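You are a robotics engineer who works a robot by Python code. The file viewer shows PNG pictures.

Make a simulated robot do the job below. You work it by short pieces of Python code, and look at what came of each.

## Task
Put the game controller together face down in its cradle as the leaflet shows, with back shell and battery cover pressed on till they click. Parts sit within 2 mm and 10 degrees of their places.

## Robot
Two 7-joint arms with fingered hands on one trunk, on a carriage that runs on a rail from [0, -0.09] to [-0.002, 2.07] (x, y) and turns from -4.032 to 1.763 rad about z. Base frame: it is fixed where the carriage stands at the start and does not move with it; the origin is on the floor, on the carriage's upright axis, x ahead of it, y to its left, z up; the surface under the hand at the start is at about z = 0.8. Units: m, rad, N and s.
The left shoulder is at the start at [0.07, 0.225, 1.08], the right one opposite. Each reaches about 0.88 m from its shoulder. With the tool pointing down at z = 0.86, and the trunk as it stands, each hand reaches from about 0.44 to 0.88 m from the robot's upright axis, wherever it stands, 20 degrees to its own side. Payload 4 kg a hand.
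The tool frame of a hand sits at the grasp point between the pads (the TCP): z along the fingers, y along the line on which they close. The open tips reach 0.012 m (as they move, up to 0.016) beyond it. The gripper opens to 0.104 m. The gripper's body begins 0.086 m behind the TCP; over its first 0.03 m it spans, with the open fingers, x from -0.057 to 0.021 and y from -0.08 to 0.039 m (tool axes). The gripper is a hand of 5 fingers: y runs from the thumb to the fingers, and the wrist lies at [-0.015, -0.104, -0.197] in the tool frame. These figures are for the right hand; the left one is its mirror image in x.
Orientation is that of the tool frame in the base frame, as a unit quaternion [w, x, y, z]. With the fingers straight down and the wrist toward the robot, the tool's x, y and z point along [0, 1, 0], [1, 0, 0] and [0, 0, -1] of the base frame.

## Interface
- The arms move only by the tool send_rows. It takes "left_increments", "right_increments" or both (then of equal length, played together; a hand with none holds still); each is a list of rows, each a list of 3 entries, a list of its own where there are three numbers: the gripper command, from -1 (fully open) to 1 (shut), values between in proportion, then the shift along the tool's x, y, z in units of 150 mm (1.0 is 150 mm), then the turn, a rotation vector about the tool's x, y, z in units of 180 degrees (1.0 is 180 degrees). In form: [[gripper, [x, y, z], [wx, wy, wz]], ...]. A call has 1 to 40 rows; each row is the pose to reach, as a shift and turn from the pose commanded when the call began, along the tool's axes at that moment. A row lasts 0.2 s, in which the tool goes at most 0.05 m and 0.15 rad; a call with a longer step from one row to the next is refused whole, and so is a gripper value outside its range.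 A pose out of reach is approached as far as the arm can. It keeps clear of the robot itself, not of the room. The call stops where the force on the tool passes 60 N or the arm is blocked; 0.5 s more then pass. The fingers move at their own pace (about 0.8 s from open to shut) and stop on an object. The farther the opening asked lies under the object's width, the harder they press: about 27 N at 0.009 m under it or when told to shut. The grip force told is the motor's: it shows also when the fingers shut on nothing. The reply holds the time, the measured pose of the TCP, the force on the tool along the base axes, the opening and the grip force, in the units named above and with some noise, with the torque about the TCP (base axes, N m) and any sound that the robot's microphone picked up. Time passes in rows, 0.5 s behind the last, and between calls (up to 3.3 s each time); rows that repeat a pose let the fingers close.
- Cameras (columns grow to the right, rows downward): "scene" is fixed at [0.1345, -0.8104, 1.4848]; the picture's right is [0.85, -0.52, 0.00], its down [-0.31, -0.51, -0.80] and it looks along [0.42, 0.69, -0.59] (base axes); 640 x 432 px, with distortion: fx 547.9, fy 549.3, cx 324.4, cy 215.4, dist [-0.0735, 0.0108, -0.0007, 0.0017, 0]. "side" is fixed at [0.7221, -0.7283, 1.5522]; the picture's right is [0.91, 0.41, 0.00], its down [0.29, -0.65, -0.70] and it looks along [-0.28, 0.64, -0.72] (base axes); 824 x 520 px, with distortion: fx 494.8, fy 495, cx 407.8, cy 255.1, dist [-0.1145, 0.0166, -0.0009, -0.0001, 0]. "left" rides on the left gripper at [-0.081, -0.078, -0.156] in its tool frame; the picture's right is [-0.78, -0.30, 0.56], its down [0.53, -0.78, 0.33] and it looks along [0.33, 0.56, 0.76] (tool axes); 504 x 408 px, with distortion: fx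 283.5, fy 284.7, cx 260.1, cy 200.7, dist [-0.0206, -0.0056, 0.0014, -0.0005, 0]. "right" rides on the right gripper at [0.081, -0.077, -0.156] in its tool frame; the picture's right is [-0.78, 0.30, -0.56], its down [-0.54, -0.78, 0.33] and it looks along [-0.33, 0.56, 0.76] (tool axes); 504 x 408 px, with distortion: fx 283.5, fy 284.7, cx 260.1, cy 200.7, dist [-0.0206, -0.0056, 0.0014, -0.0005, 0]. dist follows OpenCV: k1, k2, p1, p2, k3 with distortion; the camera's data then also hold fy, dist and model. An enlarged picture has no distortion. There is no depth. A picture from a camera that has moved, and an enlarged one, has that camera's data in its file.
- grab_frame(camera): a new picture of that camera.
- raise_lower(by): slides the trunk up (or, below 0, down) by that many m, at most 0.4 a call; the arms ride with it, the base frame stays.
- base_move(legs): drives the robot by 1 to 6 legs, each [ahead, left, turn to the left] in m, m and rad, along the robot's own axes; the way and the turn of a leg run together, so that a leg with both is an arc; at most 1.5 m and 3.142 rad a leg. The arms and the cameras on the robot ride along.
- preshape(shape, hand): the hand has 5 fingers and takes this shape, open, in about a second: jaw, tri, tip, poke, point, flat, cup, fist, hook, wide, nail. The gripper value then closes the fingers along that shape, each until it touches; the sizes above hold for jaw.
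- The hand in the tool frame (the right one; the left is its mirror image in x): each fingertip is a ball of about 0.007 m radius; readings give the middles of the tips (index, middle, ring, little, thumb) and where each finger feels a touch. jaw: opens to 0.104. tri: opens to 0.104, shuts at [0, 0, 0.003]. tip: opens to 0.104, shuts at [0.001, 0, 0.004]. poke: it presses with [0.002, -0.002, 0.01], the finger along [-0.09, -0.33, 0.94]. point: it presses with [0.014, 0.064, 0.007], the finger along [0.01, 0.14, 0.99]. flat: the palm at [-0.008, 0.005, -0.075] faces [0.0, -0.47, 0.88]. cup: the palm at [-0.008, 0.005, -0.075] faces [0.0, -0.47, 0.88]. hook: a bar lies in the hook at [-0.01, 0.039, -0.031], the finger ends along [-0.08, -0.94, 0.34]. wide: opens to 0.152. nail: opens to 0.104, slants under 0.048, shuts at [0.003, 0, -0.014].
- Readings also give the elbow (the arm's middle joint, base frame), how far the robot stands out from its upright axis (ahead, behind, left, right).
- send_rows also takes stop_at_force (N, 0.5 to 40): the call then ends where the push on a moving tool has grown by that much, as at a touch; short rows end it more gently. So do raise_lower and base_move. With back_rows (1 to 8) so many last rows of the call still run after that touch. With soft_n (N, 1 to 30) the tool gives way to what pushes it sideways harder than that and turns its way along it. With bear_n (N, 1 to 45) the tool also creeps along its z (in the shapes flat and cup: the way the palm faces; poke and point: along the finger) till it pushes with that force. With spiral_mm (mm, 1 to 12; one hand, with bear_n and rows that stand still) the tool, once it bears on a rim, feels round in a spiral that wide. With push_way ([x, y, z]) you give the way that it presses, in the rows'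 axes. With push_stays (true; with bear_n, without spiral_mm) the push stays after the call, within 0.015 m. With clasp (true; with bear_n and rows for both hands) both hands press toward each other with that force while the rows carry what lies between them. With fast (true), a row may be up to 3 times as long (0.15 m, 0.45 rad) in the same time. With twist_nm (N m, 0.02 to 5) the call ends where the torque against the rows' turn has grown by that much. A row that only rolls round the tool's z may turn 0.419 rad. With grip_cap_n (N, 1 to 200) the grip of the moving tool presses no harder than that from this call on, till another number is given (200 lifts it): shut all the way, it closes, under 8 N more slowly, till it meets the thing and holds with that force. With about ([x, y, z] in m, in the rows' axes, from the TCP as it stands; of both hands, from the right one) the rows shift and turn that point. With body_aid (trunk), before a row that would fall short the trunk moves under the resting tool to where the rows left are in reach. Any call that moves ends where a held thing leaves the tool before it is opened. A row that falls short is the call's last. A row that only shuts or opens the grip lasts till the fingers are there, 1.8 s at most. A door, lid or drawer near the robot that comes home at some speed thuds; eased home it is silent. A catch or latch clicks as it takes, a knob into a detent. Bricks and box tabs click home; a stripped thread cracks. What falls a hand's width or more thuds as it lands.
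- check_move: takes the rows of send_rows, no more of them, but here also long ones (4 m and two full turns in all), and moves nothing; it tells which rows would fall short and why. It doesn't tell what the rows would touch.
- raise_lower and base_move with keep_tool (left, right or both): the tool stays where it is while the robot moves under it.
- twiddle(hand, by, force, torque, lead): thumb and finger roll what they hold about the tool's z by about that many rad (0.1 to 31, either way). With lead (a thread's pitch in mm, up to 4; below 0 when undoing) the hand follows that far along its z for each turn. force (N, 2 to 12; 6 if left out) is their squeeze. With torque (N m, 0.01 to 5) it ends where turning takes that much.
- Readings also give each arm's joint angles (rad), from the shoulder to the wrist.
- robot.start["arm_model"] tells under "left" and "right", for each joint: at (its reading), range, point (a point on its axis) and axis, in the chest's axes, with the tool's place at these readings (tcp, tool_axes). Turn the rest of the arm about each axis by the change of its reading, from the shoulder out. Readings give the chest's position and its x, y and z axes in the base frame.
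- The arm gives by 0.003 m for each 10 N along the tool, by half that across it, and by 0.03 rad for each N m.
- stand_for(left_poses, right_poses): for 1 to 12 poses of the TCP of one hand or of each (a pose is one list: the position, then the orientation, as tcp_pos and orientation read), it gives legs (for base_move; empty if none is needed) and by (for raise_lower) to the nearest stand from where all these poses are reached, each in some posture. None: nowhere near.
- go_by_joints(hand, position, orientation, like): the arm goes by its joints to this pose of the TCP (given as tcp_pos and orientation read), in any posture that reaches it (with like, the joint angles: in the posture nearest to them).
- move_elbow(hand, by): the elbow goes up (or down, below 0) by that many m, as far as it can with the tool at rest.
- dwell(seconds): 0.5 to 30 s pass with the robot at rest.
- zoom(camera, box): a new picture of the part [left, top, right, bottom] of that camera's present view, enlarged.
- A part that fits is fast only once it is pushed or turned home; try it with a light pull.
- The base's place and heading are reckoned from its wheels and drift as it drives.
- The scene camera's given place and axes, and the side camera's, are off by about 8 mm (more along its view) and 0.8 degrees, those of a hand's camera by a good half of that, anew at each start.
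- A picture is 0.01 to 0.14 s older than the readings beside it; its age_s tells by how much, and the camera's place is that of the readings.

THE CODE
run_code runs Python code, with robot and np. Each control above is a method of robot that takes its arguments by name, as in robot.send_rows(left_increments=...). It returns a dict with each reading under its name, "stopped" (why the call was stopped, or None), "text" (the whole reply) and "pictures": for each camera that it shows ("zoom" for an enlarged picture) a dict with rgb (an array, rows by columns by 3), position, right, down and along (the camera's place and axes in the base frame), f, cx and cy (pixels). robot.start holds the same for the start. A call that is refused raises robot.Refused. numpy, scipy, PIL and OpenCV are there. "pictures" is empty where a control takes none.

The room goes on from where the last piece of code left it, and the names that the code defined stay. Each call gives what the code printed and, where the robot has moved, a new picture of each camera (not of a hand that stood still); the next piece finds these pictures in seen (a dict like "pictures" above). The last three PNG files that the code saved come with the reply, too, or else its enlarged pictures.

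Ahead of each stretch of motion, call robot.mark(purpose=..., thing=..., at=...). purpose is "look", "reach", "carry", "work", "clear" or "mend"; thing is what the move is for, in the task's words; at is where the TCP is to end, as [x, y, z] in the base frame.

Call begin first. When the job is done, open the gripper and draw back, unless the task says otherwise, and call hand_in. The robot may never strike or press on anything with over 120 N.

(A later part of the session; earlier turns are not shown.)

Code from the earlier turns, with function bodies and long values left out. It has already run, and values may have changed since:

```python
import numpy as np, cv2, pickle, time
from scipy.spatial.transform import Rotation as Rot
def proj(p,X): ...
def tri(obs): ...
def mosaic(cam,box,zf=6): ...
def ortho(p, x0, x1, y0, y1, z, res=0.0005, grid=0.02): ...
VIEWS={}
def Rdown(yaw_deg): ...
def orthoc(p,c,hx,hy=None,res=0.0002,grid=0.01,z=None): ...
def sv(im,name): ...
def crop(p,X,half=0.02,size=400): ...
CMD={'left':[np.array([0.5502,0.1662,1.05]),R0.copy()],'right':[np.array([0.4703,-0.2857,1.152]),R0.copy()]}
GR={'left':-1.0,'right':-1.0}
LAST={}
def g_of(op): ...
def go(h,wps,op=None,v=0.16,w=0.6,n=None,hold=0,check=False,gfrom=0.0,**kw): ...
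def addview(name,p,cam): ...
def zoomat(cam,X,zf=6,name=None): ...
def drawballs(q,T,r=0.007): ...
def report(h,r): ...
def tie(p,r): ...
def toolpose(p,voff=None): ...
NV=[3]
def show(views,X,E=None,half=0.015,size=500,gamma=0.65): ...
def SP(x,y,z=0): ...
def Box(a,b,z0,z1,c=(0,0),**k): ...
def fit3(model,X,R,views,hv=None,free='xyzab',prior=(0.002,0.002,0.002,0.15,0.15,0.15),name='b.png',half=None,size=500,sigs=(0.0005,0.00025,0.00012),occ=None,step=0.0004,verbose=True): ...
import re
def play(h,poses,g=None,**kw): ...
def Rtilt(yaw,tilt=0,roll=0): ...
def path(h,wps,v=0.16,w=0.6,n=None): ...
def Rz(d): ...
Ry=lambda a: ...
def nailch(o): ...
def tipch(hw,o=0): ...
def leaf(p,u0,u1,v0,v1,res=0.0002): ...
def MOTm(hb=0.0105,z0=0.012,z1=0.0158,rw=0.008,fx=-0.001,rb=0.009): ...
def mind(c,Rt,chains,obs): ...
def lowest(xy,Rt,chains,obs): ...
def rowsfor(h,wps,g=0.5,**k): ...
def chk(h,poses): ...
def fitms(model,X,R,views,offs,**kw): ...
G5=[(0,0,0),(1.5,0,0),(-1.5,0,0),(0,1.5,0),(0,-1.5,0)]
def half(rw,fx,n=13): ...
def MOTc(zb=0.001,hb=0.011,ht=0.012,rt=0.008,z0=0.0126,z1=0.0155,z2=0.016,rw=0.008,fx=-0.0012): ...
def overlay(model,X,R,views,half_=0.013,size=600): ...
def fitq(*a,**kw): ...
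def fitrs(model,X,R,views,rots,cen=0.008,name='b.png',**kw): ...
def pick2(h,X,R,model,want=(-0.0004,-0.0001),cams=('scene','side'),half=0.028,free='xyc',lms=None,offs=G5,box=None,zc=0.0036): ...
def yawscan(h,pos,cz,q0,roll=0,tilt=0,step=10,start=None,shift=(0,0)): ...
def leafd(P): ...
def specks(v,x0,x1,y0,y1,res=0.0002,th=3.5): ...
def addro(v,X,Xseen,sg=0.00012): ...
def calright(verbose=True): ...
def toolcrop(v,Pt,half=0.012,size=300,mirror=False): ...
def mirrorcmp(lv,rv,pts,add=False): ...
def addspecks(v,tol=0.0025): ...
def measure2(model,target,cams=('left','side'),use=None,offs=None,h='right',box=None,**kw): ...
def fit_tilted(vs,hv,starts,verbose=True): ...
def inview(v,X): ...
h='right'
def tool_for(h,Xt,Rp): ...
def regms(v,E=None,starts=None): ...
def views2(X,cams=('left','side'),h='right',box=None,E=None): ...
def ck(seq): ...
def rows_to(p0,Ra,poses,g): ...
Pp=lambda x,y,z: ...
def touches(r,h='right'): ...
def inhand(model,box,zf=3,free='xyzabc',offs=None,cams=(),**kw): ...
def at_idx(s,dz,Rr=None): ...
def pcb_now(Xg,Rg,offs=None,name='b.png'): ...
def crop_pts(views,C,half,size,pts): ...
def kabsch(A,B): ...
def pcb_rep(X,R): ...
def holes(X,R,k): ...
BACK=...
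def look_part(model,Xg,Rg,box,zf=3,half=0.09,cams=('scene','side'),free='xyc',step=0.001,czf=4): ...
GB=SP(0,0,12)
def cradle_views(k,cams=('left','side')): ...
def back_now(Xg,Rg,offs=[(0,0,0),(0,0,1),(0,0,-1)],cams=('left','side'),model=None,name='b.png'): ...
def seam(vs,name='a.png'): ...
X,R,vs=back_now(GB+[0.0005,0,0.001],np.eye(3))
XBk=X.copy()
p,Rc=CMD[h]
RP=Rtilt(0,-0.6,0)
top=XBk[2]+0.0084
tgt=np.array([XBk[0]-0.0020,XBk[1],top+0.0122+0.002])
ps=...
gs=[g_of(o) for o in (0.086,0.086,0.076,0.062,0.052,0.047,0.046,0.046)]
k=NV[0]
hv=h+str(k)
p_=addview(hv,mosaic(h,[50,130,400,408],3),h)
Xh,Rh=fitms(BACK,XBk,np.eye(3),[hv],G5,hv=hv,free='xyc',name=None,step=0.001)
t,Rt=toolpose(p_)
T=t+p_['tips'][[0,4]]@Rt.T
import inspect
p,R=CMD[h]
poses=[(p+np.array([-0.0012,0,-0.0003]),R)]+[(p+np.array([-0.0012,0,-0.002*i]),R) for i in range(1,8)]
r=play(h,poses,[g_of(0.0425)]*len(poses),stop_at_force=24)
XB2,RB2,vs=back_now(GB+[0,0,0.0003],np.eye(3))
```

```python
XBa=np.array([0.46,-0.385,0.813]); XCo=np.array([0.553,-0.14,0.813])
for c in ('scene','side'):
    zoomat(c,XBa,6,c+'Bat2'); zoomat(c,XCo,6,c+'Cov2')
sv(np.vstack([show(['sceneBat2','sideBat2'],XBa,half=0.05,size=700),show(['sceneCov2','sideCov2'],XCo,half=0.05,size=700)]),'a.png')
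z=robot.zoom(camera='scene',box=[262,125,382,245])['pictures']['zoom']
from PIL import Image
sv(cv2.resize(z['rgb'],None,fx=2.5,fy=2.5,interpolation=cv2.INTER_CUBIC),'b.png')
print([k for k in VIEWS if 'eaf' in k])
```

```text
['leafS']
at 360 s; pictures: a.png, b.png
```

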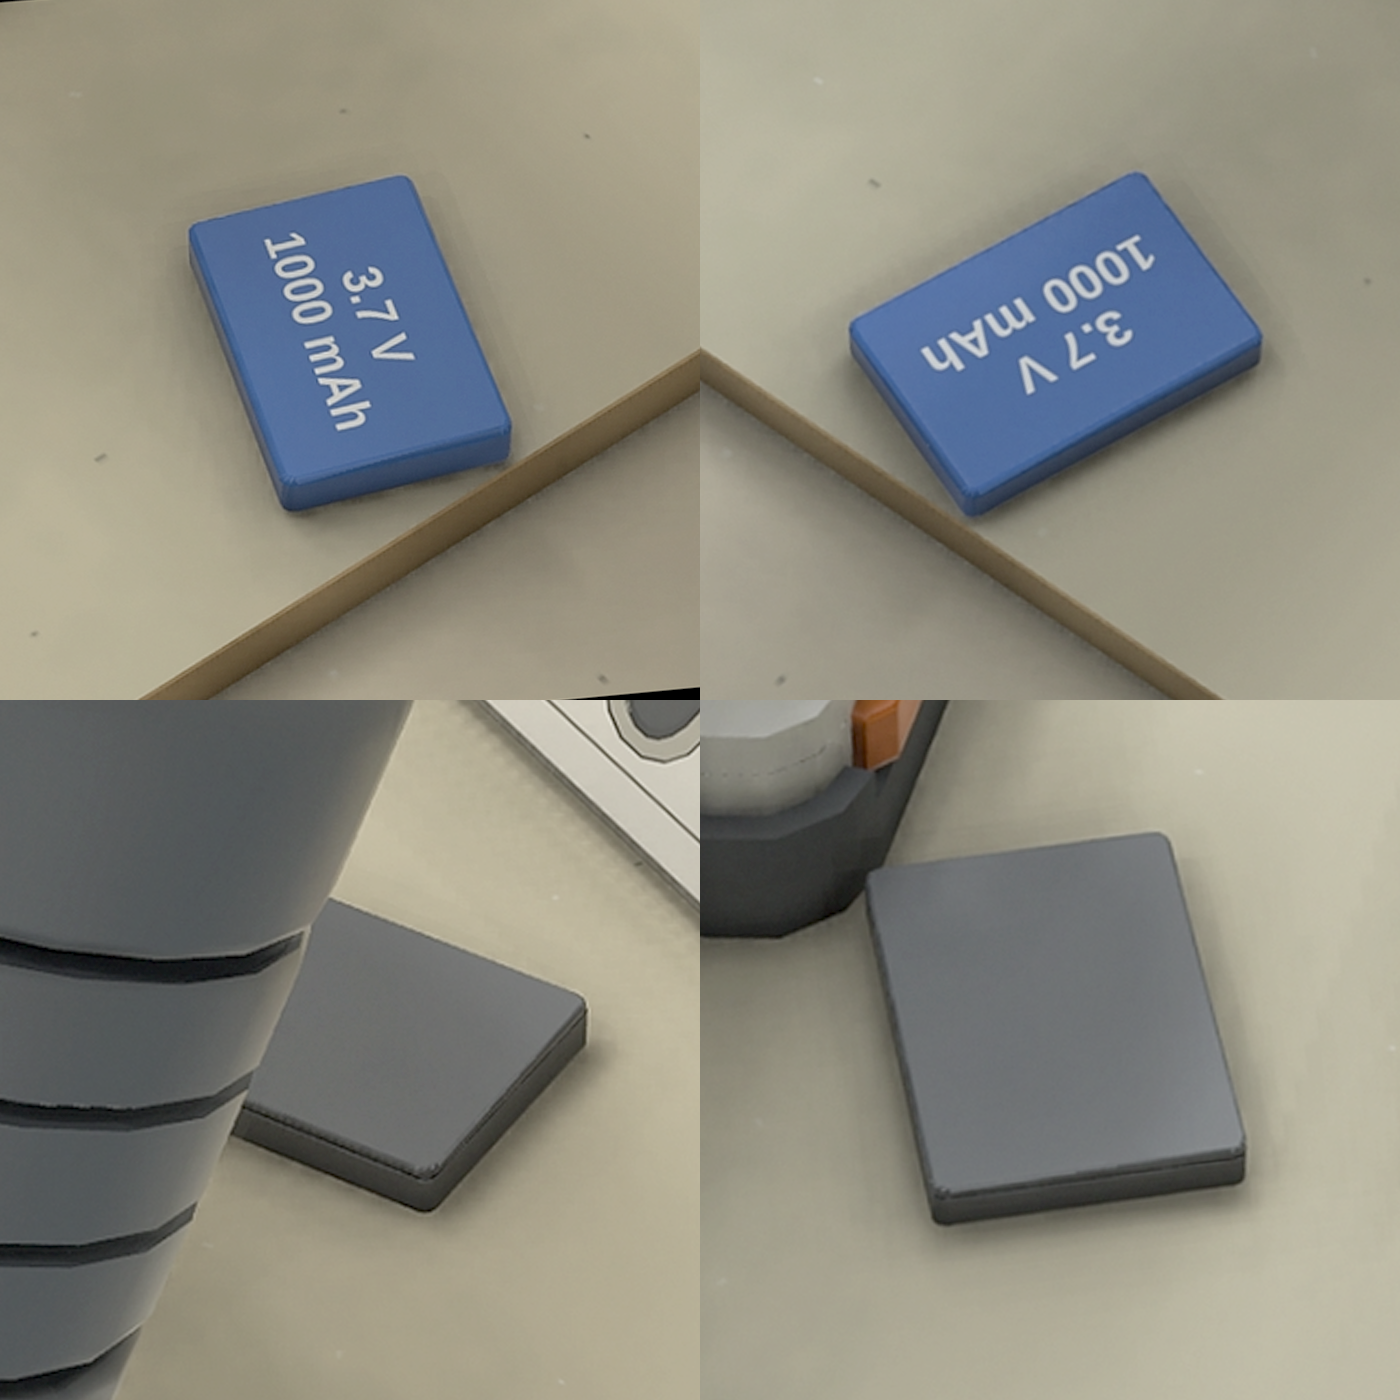

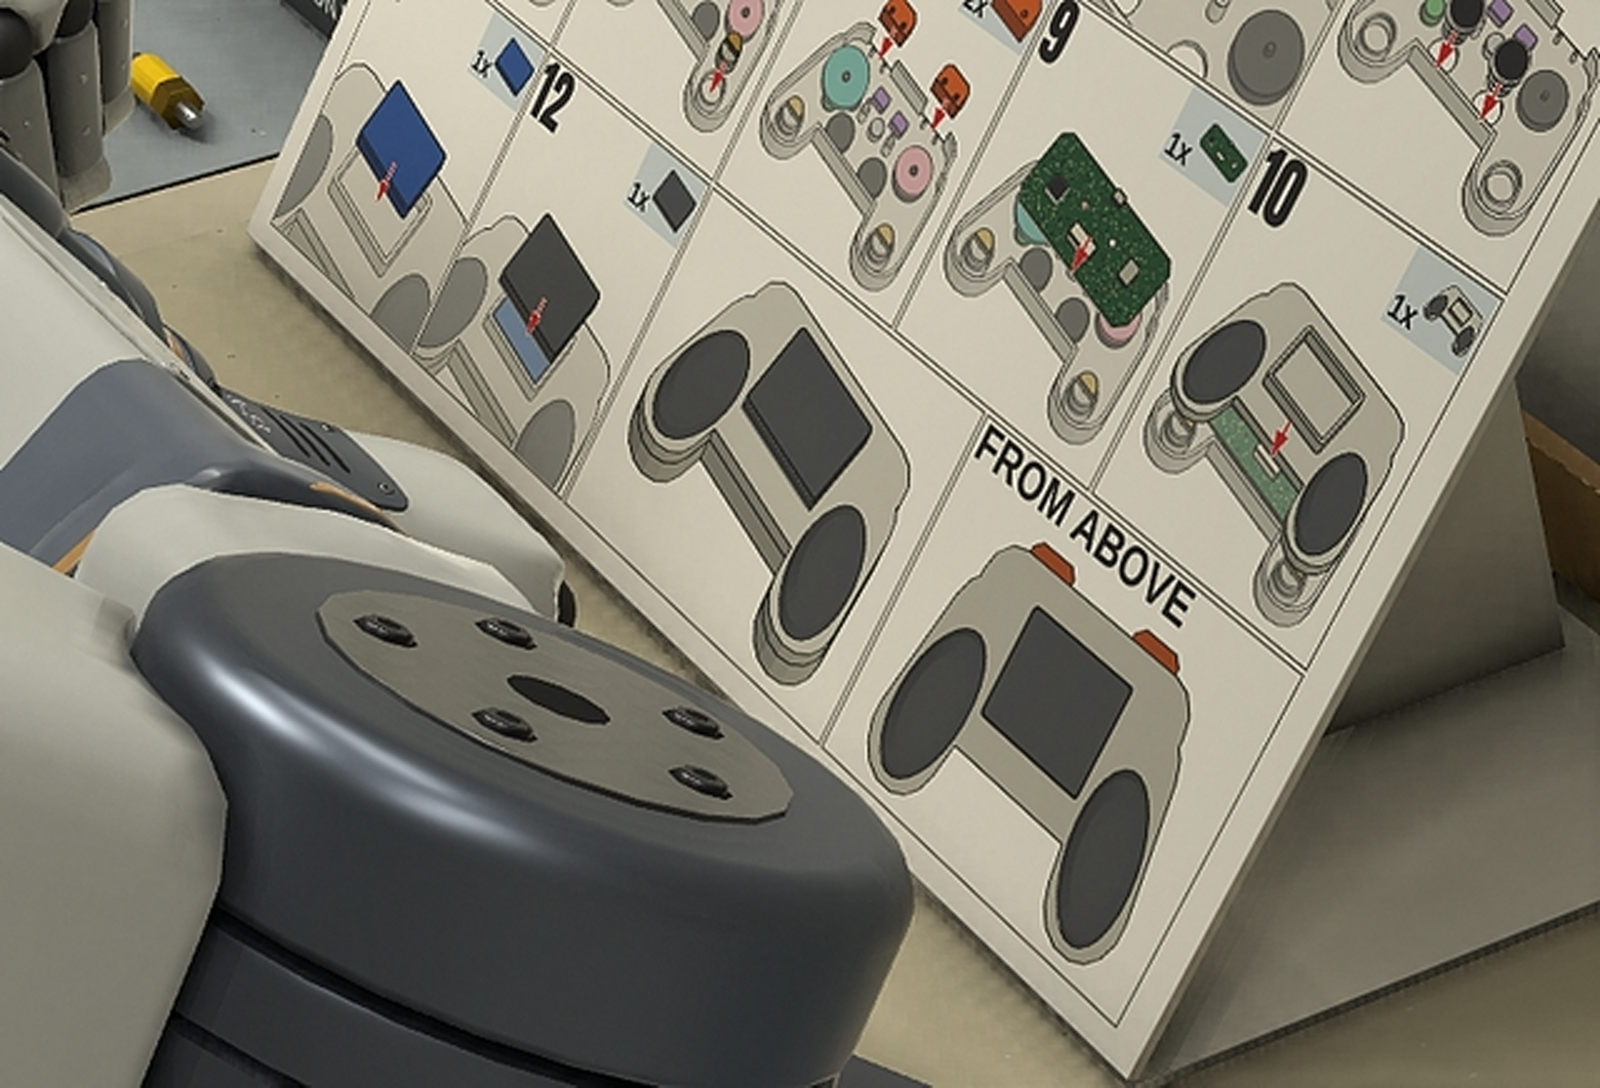

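```python
import io,contextlib
def score(model,X,R,views,**kw):
    f=io.StringIO()
    with contextlib.redirect_stdout(f): Xi,Ri=fit3(model,X,R,views,name=None,**kw)
    sc=re.findall(r'\((\d+), ([\d.]+)\)',f.getvalue()); return sum(int(a)*float(b) for a,b in sc)/max(1,sum(int(a) for a,b in sc)),Xi,Ri
print(type(BACK),len(BACK),BACK[0] if isinstance(BACK,list) else '')
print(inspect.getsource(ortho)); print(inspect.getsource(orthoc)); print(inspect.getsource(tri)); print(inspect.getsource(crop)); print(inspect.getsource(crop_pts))
```

```text
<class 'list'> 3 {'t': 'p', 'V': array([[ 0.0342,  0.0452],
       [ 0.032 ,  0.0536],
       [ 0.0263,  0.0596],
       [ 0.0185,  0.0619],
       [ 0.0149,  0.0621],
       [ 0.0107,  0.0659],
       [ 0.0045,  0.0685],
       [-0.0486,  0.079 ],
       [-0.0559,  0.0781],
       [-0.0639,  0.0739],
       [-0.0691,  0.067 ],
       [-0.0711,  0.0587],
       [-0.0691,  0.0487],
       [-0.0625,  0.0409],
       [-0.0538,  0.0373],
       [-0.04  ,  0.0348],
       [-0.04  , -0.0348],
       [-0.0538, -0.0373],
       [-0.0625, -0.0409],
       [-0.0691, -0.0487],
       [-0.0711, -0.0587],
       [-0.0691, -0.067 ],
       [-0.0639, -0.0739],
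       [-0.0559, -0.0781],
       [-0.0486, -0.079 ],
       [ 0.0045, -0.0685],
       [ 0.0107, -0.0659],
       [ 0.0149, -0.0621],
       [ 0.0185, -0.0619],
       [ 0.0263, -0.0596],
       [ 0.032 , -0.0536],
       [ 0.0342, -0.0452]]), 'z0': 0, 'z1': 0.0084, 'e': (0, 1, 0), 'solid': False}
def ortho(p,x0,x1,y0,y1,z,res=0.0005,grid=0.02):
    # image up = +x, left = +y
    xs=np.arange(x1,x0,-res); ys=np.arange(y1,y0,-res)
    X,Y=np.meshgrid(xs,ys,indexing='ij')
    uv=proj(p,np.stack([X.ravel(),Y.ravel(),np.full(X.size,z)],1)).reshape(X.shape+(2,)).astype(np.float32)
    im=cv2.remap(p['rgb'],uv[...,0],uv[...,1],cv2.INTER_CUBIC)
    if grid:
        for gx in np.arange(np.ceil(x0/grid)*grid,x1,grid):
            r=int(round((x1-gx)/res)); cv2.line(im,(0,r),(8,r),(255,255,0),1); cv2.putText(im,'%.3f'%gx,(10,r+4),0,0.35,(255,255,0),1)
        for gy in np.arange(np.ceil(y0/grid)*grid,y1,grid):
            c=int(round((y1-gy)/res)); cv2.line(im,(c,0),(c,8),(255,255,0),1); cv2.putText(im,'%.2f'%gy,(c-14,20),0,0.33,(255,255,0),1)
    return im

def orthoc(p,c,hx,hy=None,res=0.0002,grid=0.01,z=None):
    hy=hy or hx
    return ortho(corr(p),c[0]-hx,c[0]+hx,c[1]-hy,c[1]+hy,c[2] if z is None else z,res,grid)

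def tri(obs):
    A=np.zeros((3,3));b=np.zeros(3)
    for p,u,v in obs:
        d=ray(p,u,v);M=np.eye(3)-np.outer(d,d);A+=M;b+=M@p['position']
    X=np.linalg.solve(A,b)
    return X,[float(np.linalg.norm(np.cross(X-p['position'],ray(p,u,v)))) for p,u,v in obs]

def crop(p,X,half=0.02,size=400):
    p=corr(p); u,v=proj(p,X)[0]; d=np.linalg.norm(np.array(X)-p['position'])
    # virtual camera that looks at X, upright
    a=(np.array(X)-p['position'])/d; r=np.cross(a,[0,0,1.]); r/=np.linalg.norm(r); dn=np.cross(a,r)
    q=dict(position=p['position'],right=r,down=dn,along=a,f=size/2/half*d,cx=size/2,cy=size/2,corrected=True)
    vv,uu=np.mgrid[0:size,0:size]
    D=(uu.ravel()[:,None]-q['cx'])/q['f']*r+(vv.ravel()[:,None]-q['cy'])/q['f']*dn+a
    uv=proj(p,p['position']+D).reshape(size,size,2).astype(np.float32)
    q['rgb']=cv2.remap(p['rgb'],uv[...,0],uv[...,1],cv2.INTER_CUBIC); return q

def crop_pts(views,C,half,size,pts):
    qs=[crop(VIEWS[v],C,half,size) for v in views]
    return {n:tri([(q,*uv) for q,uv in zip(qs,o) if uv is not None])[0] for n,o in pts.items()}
at 360 s; pictures: none, as the robot has not moved
```

```python
P=crop_pts(['sceneBat2','sideBat2'],XBa,0.05,700,{'a':[(190,226),(437,170)],'b':[(409,174),(562,340)],'c':[(513,425),(272,494)],'d':[(286,484),(147,328)]})
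for k_,v in P.items(): print(k_,v.round(4))
A=np.array(list(P.values())); c=A.mean(0); print(c,[np.linalg.norm(A[i]-A[(i+1)%4]).round(4) for i in range(4)])
e=(A[1]-A[0]+A[2]-A[3]); yawB=np.degrees(np.arctan2(e[1],e[0])); print(yawB)
res=[]
for t in (0.005,0.006,0.007,0.008):
    for (a,b) in ((0.034,0.050),(0.033,0.049),(0.035,0.051)):
        s,Xi,Ri=score([Box(a,b,0,t)],[c[0],c[1],0.8096],Rz(yawB),['sceneBat2','sideBat2'],free='xyzc',step=0.001)
        print(t,a,b,round(s,2),Xi.round(4),round(np.degrees(np.arctan2(Ri[1,0],Ri[0,0])),1))
```

```text
a [ 0.4534 -0.3558  0.8178]
b [ 0.4845 -0.3674  0.8176]
c [ 0.4673 -0.4127  0.8181]
d [ 0.4362 -0.4013  0.8172]
[ 0.4604 -0.3843  0.8177] [np.float64(0.0332), np.float64(0.0484), np.float64(0.0331), np.float64(0.0487)]
-20.319918733583254
0.005 0.034 0.05 2.37 [ 0.4602 -0.384   0.8119] -20.8
0.005 0.033 0.049 2.07 [ 0.4606 -0.3841  0.8127] -20.7
0.005 0.035 0.051 1.92 [ 0.4603 -0.3832  0.8105] -20.7
0.006 0.034 0.05 2.42 [ 0.4601 -0.3841  0.8113] -20.8
0.006 0.033 0.049 2.15 [ 0.4606 -0.3843  0.8117] -20.8
0.006 0.035 0.051 1.87 [ 0.4603 -0.3831  0.8095] -20.7
0.007 0.034 0.05 2.07 [ 0.4604 -0.3837  0.8103] -20.7
0.007 0.033 0.049 2.29 [ 0.4603 -0.3845  0.8112] -20.7
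0.007 0.035 0.051 1.88 [ 0.4606 -0.3849  0.8104] -20.7
0.008 0.034 0.05 1.97 [ 0.4604 -0.3835  0.809 ] -20.7
0.008 0.033 0.049 2.24 [ 0.4601 -0.384   0.8097] -20.6
0.008 0.035 0.051 1.69 [ 0.4602 -0.3839  0.8081] -20.8
at 360 s; pictures: none, as the robot has not moved
```

```python
BAT=[Box(0.034,0.050,0,0.0065)]
XBa,RBa=fit3(BAT,[0.4602,-0.384,0.8108],Rz(-20.8),['sceneBat2','sideBat2'],free='xyzc',step=0.001,size=800,name='a.png')
P=crop_pts(['sceneCov2','sideCov2'],XCo,0.05,700,{'c':[(586,300),(546,440)],'d':[(428,470),(238,492)]})
print(P)
sv(show(['sceneCov','sideCov','sideCov2'],XCo,half=0.05,size=600),'b.png')
```

```text
fit X [ 0.4602 -0.3841  0.8108] axis [0. 0. 1.] tilt 0.0 yaw -20.8 scores [(261, 2.3), (261, 2.16)]
{'c': array([ 0.585 , -0.152 ,  0.8171]), 'd': array([ 0.5459, -0.1719,  0.817 ])}
at 360 s; pictures: a.png, b.png
```

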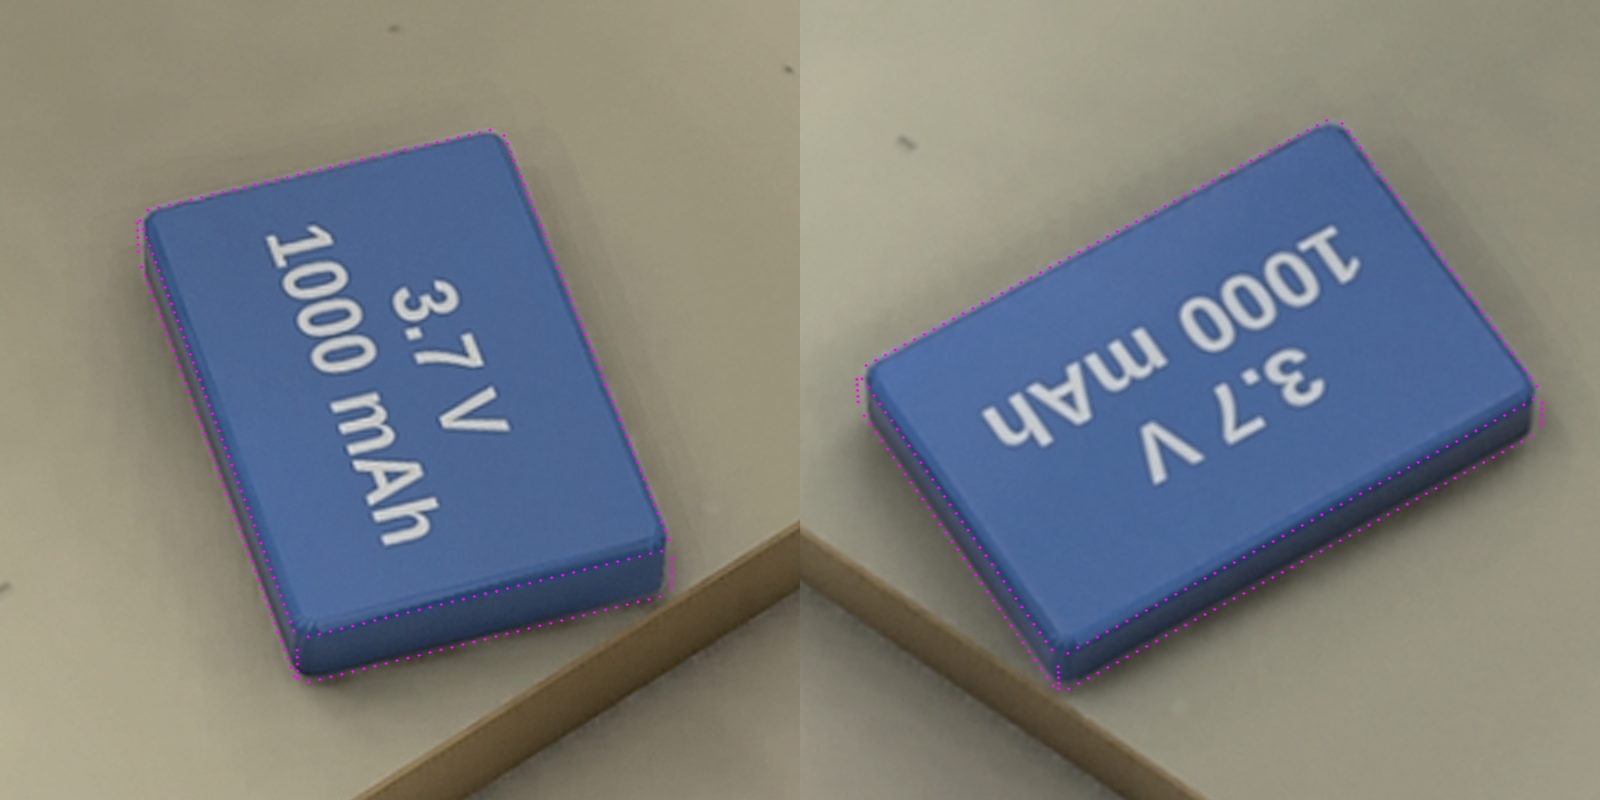

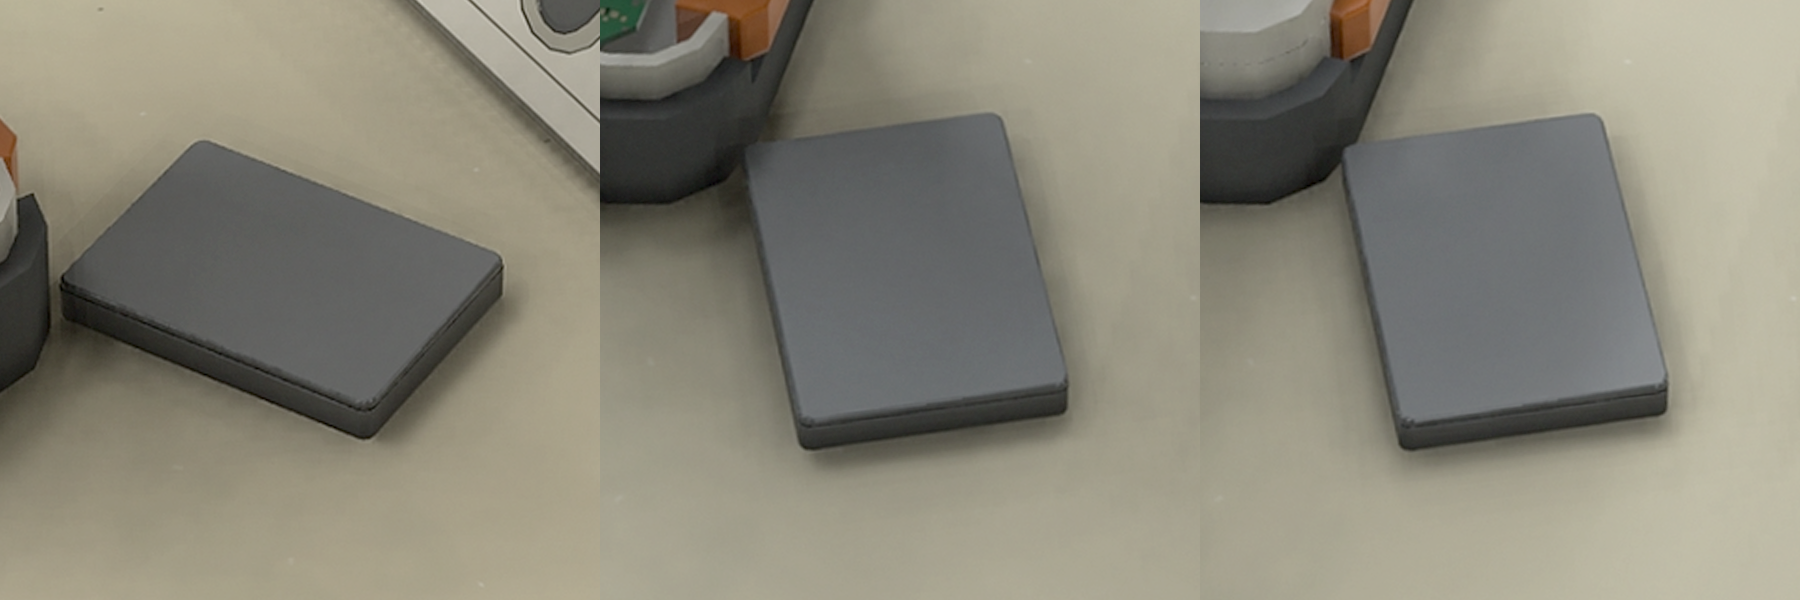

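```python
P=crop_pts(['sceneCov','sideCov'],XCo,0.05,600,{'a':[(62,277),(146,146)],'b':[(202,139),(399,113)],'c':[(502,257),(468,377)],'d':[(367,403),(204,421)]})
A=np.array(list(P.values())); c=A.mean(0); print(A.round(4),c,[np.linalg.norm(A[i]-A[(i+1)%4]).round(4) for i in range(4)])
e=(A[1]-A[0]+A[2]-A[3]); yawC=np.degrees(np.arctan2(e[1],e[0])); print(yawC)
for t in (0.006,0.007,0.008):
    for (a,b) in ((0.0435,0.0595),(0.0445,0.0605),(0.0455,0.0615)):
        s,Xi,Ri=score([Box(a,b,0,t)],[c[0],c[1],0.8096],Rz(yawC),['sceneCov','sideCov'],free='xyzc',step=0.001)
        print(t,a,b,round(s,2),Xi.round(4),round(np.degrees(np.arctan2(Ri[1,0],Ri[0,0])),1))
for k_,v in VIEWS.items():
    if 'tips' in v and v['tips'][0][2]<-0.003: print(k_,(v['tips'][[0,4]]*1e3).round(1).tolist(),v['tcp'].round(4))
```

```text
[[ 0.5197 -0.1185  0.8177]
 [ 0.5589 -0.0992  0.8172]
 [ 0.585  -0.152   0.8171]
 [ 0.5458 -0.1719  0.8171]] [ 0.5524 -0.1354  0.8173] [np.float64(0.0436), np.float64(0.0589), np.float64(0.044), np.float64(0.0594)]
26.61978712853416
0.006 0.0435 0.0595 1.64 [ 0.5521 -0.1355  0.8117] 26.4
0.006 0.0445 0.0605 1.95 [ 0.5522 -0.1352  0.811 ] 26.3
0.006 0.0455 0.0615 2.27 [ 0.5521 -0.1356  0.8107] 26.2
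0.007 0.0435 0.0595 1.7 [ 0.5527 -0.1366  0.8106] 26.3
0.007 0.0445 0.0605 2.11 [ 0.5522 -0.1351  0.8099] 26.3
0.007 0.0455 0.0615 2.37 [ 0.5521 -0.1354  0.8097] 26.1
0.008 0.0435 0.0595 2.01 [ 0.5518 -0.1364  0.8096] 26.2
0.008 0.0445 0.0605 2.47 [ 0.552  -0.1357  0.8095] 26.1
0.008 0.0455 0.0615 1.89 [ 0.5521 -0.135   0.8095] 26.6
left82 [[-0.4, 27.6, -13.8], [-1.3, -28.3, -14.6]] [0.4273 0.1382 0.8361]
left82m [[-0.4, 27.6, -13.8], [-1.3, -28.3, -14.6]] [0.4273 0.1382 0.8361]
left83 [[-0.4, 27.6, -13.8], [-1.3, -28.3, -14.6]] [0.427  0.139  0.8036]
left84 [[-2.9, 18.8, -13.7], [-1.9, -21.1, -14.9]] [0.4273 0.139  0.8028]
left85 [[-1.9, 19.3, -12.8], [-2.2, -21.4, -14.7]] [0.4271 0.1396 0.8315]
left86 [[-1.9, 19.3, -12.8], [-2.2, -21.4, -14.7]] [ 0.4799 -0.1058  0.8304]
left87 [[-1.9, 19.3, -12.8], [-2.2, -21.4, -14.7]] [ 0.4818 -0.1067  0.8286]
left88 [[-1.9, 25.2, -13.6], [-3.0, -25.1, -14.9]] [ 0.4814 -0.1065  0.8275]
left88m [[-1.9, 25.2, -13.6], [-3.0, -25.1, -14.9]] [ 0.4814 -0.1065  0.8275]
at 360 s; pictures: none, as the robot has not moved
```

```python
print([k_ for k_ in VIEWS if re.search(r'8[2-8]',k_)])
ims=[]
for v in ('left82','left83','left84','left85'):
    p_=VIEWS[v]; t,Rt=toolpose(p_); T=t+p_['tips'][[0,4]]@Rt.T
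    q=crop(p_,T.mean(0),0.05,750); q['rgb']=(255*(q['rgb']/255.)**0.7).astype(np.uint8); ims.append(drawballs(q,T)); print(v,T.round(4))
sv(np.vstack([np.hstack(ims[:2]),np.hstack(ims[2:])]),'a.png')
ims=[]
for k_ in (82,83,84,85,86,87,88):
    for c in ('scene','side','right'):
        v=c+str(k_)
        if v in VIEWS:
            p_=VIEWS['left%d'%k_]; t,Rt=toolpose(p_); T=t+p_['tips'][[0,4]]@Rt.T
            q=crop(VIEWS[v],T.mean(0),0.05,500); q['rgb']=(255*(q['rgb']/255.)**0.7).astype(np.uint8); im=drawballs(q,T); cv2.putText(im,v,(5,20),0,0.7,(255,255,0),2); ims.append(im)
while len(ims)%4: ims.append(np.zeros_like(ims[0]))
sv(np.vstack([np.hstack(ims[i:i+4]) for i in range(0,len(ims),4)]),'b.png')
```

```text
['left82', 'scene82', 'side82', 'left82m', 'scene82n', 'side82n', 'left83', 'scene83', 'side83', 'left84', 'scene84', 'side84', 'left85', 'scene85', 'side85', 'left86', 'scene86', 'side86', 'left87', 'scene87', 'side87', 'left88', 'scene88', 'side88', 'left88m']
left82 [[0.4268 0.1106 0.8499]
 [0.426  0.1665 0.8507]]
left83 [[0.4266 0.1114 0.8174]
 [0.4258 0.1673 0.8181]]
left84 [[0.4244 0.1202 0.8165]
 [0.4254 0.1601 0.8177]]
left85 [[0.4252 0.1203 0.8443]
 [0.425  0.161  0.8461]]
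at 360 s; pictures: a.png, b.png
```

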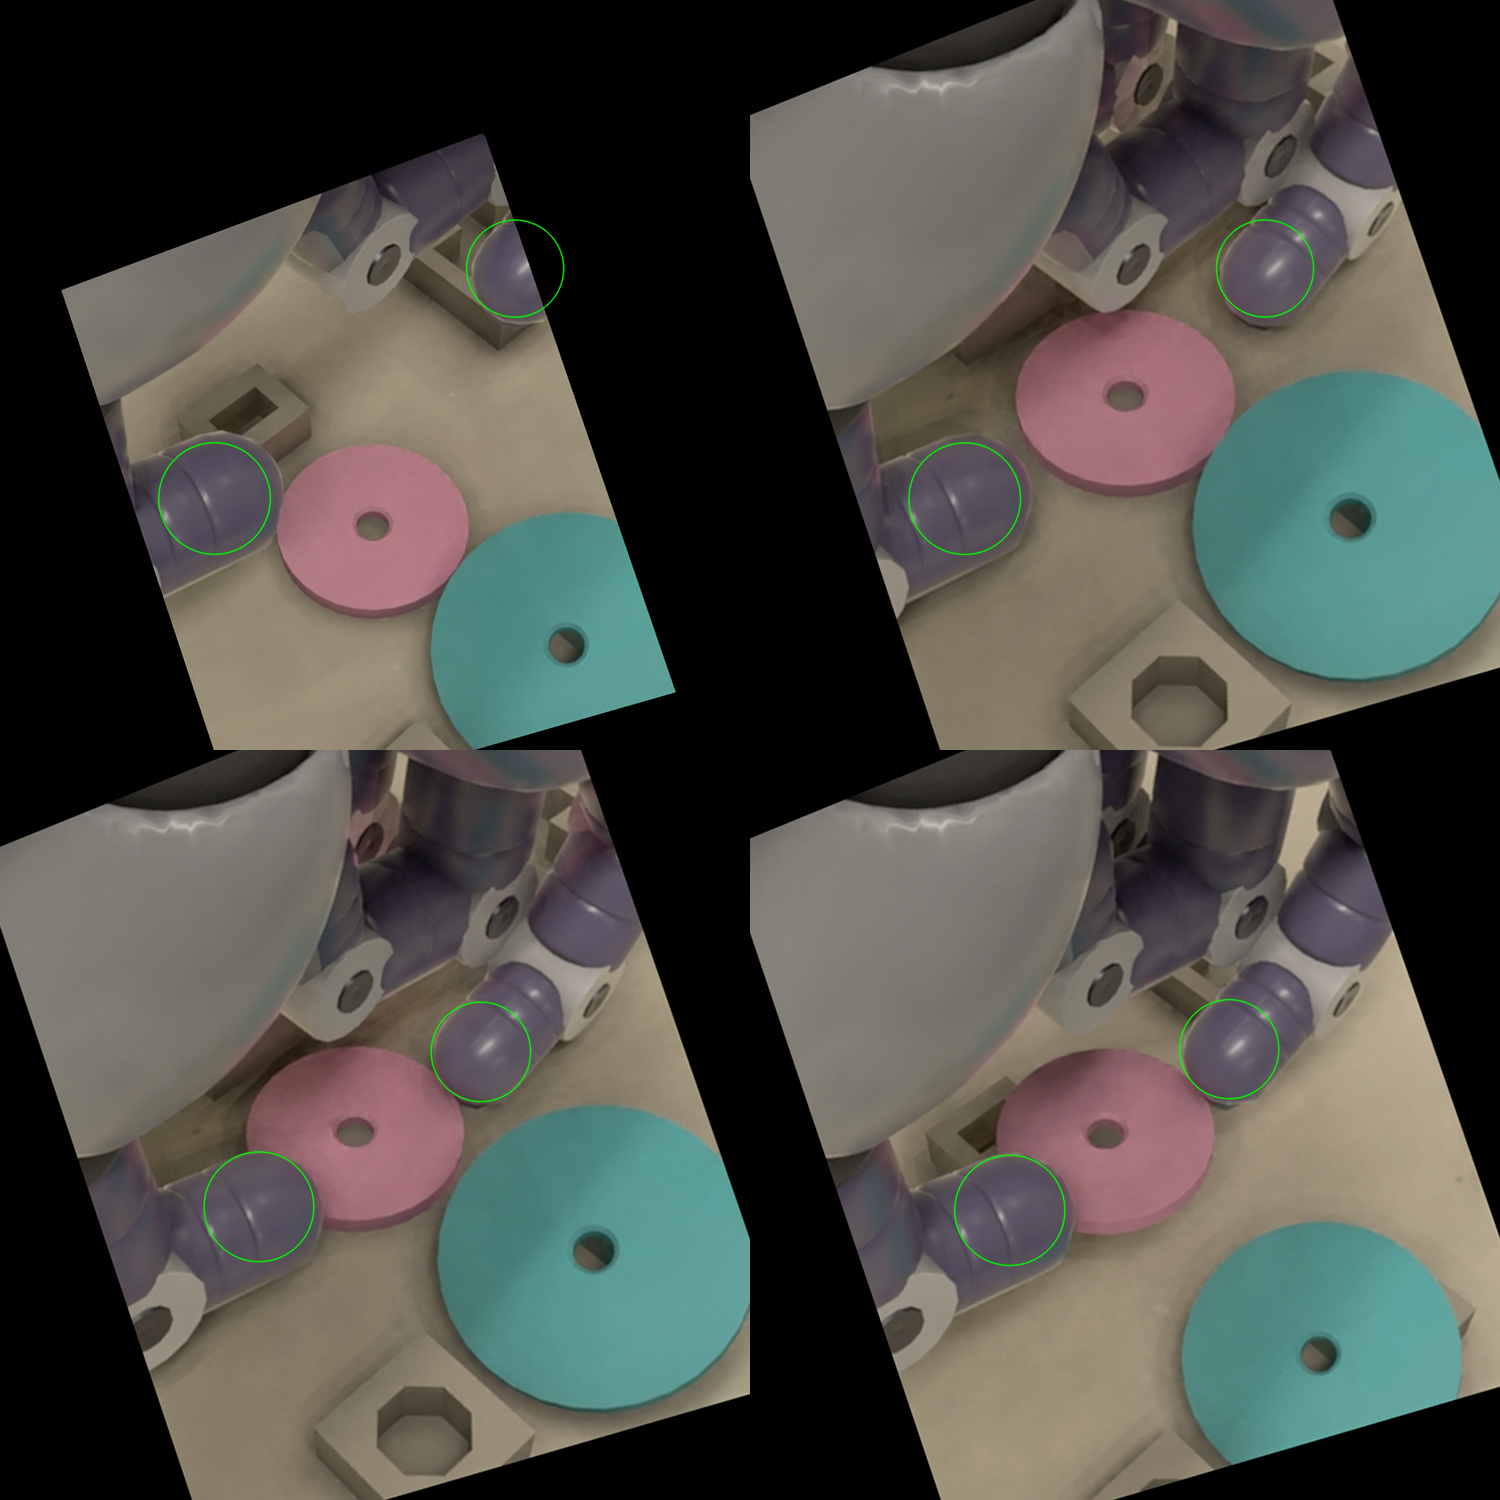

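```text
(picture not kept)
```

```python
from scipy.optimize import least_squares
def sil_pts(q,fn):
    im=q['rgb'].astype(np.float32); s=cv2.GaussianBlur(fn(im),(0,0),1.0)
    m=(s>0).astype(np.uint8); cs,_=cv2.findContours(m,cv2.RETR_EXTERNAL,cv2.CHAIN_APPROX_NONE); c=max(cs,key=cv2.contourArea)[:,0].astype(float); return c
def support(q,X,R,a,b,hh,rho,ang):
    C=np.array([[sx*(a/2-rho),sy*(b/2-rho),z] for sx in(-1,1) for sy in(-1,1) for z in (rho,hh-rho)])@R.T+X
    uv=proj(q,C); d=(C-q['position'])@q['along']; n=np.stack([np.cos(ang),np.sin(ang)],1)
    return (uv@n.T+(rho*q['f']/d)[:,None]).max(0)
ang=np.radians(np.arange(0,360,2))
Qs=[crop(VIEWS[v],XBa+[0,0,0.004],0.04,1000) for v in ('sceneBat2','sideBat2','sceneBat','sideBat')]
S=[]
for q in Qs:
    im=q['rgb'].astype(np.float32); f=lambda im:(im[...,2]-im[...,0])/(im.sum(-1)+1)
    s=f(im); lo=np.median(s[:50]); hi=np.percentile(s,85); print(round(lo,3),round(hi,3))
    c=sil_pts(q,lambda im:f(im)-(lo+0.4*(hi-lo))); n=np.stack([np.cos(ang),np.sin(ang)],1); S.append((c@n.T).max(0)+0.5)
for fix in (0,1):
    def rs(x):
        a,b=(0.034,0.050) if fix else (x[6]*1e-3,x[7]*1e-3)
        return np.concatenate([support(q,XBa+x[:3]*1e-3,Rz(x[3]),a,b,x[4]*1e-3,x[5]*1e-3,ang)-s for q,s in zip(Qs,S)])*0.08
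    o=least_squares(rs,[0,0,-1,-20.8,8,1.2,34,50],loss='soft_l1',f_scale=0.2); print(o.x.round(2),np.std(o.fun).round(3),XBa+o.x[:3]*1e-3)
sv(np.hstack([orthoc(VIEWS[v],[0.46,-0.395,0.8096],0.045,res=0.000125) for v in ('sceneBat2','sideBat2')]),'a.png')
```

```text
-0.098 0.295
-0.071 0.316
-0.093 0.336
-0.069 0.23
[ -0.02  -0.01  -0.91 -20.78   8.84   2.    33.89  49.95] 0.112 [ 0.4602 -0.3841  0.8099]
[ -0.02  -0.01  -0.97 -20.79   8.95   2.11  34.    50.  ] 0.114 [ 0.4602 -0.3841  0.8099]
at 360 s; pictures: a.png
```

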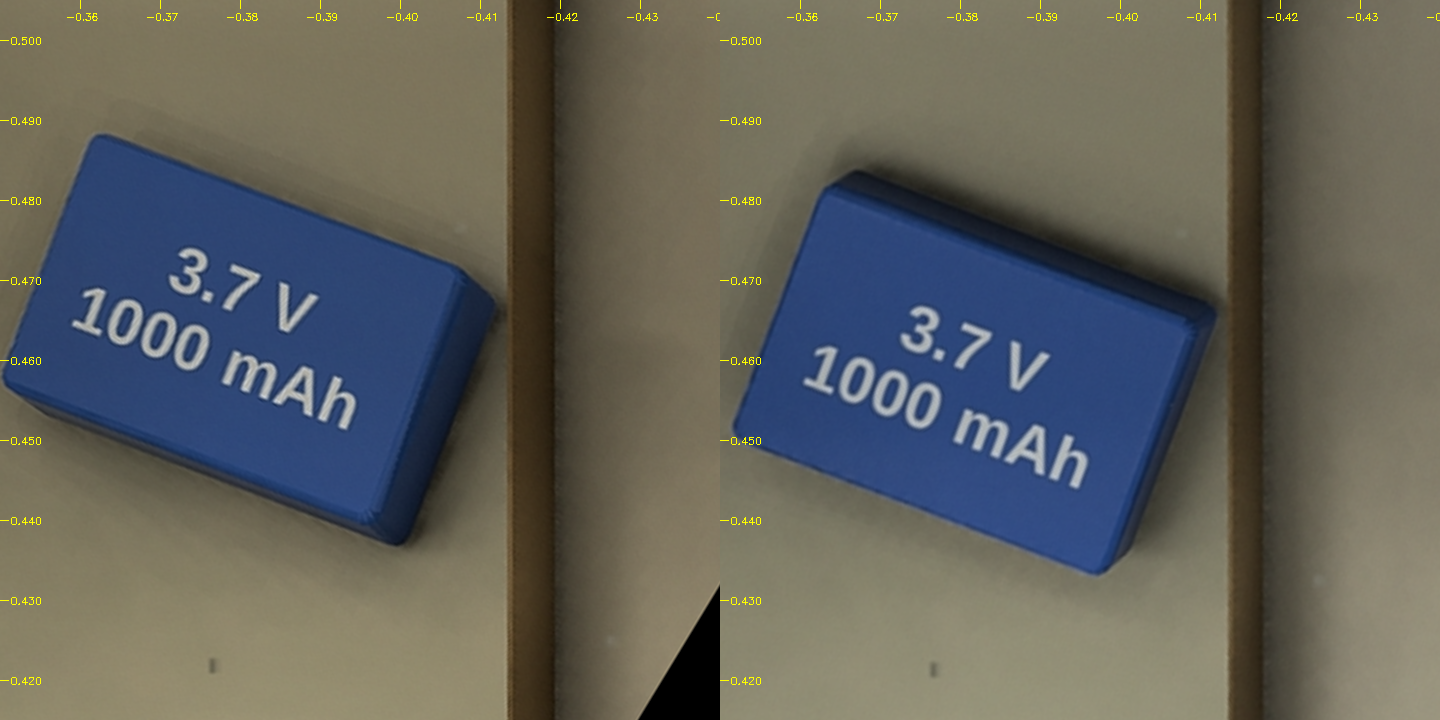

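```python
BAT=[Box(0.0336,0.0496,0.0004,0.0076)]
XBa=np.array([0.4602,-0.3841,0.8096]); RBa=Rz(-20.8)
RgB=Rdown(-20.8); hovB=XBa-RgB@np.array([0.0013,-0.0006,0]); hovB[2]=0.838
p,R=CMD[h]
W=[(np.array([0.4767,-0.0635,0.868]),R,0.5),(np.array([0.4765,-0.072,0.885]),R,0.25),(np.array([0.473,-0.16,0.888]),Rdown(-6)),(np.array([0.462,-0.36,0.862]),Rdown(-19.5)),(hovB,RgB,0.4)]
c=robot.check_move(right_increments=rows_to(*CMD[h],path(h,W)+[(hovB-[0,0,0.036],RgB)],GR[h])); print(c['text'])
robot.mark(purpose='clear',thing='back shell',at=[0.4765,-0.072,0.885])
```

```text
every row is in reach
right fingertips at the last pose, as now bent (base frame): [[0.487, -0.395, 0.798], [0.454, -0.392, 0.849], [0.446, -0.406, 0.857], [0.441, -0.415, 0.864], [0.433, -0.375, 0.799]]
at 360 s; pictures: scene, side
```

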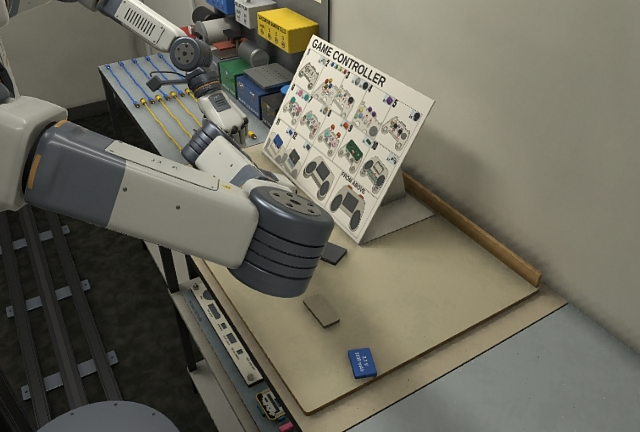

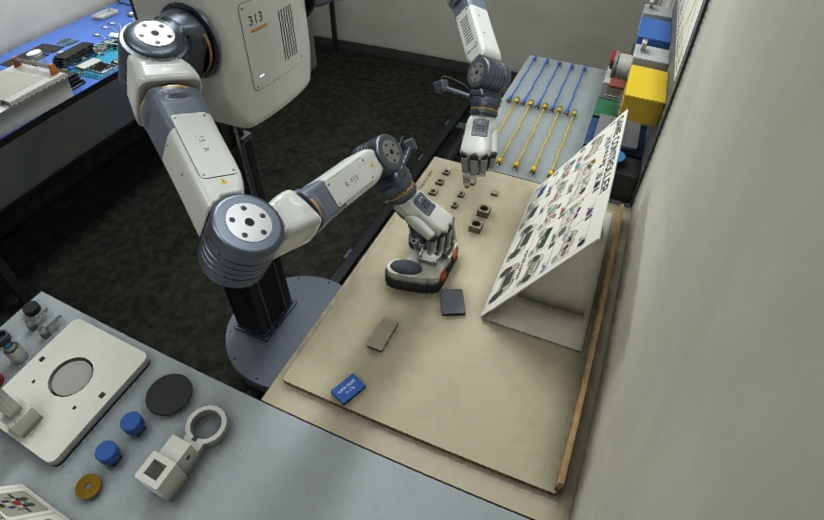

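```python
robot.mark(purpose='reach',thing='battery',at=[float(hovB[0]),float(hovB[1]),0.803])
r=go(h,W,op=0.07,gfrom=0.3,v=0.2)
r=robot.preshape(shape='nail',hand='right'); GR[h]=-1; report(h,r); LAST['r']=r
Xh,Rh=look_part(BAT,XBa,RBa,[120,130,400,408],half=0.07,free='xyc')
XB3,RB3=None,None
vs=cradle_views(NV[0],('left','side')); NV[0]+=1
XB3,RB3=fitms(BACK,GB,np.eye(3),vs,[(0,0,0),(0,0,1),(0,0,-1)],free='xyzabc',size=800,step=0.001,name='c.png')
print('back - target',((XB3-GB)*1e3).round(2),Rot.from_matrix(RB3).as_euler('xyz',degrees=True).round(2))
```

```text
t=363.2 right cmd [ 0.4603 -0.3855  0.838 ] yaw -20.8 meas-cmd mm [0.2 0.  0.7] rot mrad [-1.1  1.6  0.4] F [0.2, -0.2, 0.1] open 0.0703 grip 0.0 stopped None 
    tips mm [-0.5 42.2  4.2] [ -0.1 -42.9   2.7] q [1.045, 1.337, -1.689, 2.033, 0.393, -0.951, 1.585] chest z 1.2458
t=364.1 right cmd [ 0.4603 -0.3855  0.838 ] yaw -20.8 meas-cmd mm [ 0.7 -0.1  0.7] rot mrad [-3.9  2.2  0.4] F [0.0, 0.6, -0.7] open 0.0982 grip 0.1 stopped None 
    tips mm [ 0.  57.9  2.1] [  0.2 -59.2   2.3] q [1.045, 1.337, -1.689, 2.033, 0.394, -0.951, 1.583] chest z 1.2458
[(2.65, [0.4, 0.7, 0.0]), (2.64, [0.4, 0.7, 0.0]), (2.64, [0.4, 0.7, 0.0]), (2.64, [0.4, 0.7, 0.0]), (2.63, [0.4, 0.7, 0.0])]
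fit X [ 0.4606 -0.3834  0.8096] axis [0. 0. 1.] tilt 0.0 yaw -20.7 scores [(264, 2.64)]
view 151 seen-known [0.38 0.7  0.  ] tips in part [[58.8, -1.8, 26.9], [-58.3, -1.4, 26.8]] hand yaw - part yaw -0.1 touch []
[(2.59, [0.1, 0.2, -0.1]), (2.59, [0.1, 0.2, -0.1]), (2.59, [0.1, 0.2, -0.1])]
fit X [ 0.48   -0.0636  0.8397] axis [-0.     0.001  1.   ] tilt 0.1 yaw 0.2 scores [(830, 2.16), (830, 3.03)]
back - target [ 0.13  0.16 -0.09] [-0.08 -0.    0.21]
at 364 s; pictures: scene, right, side, b.png, a.png, c.png
```

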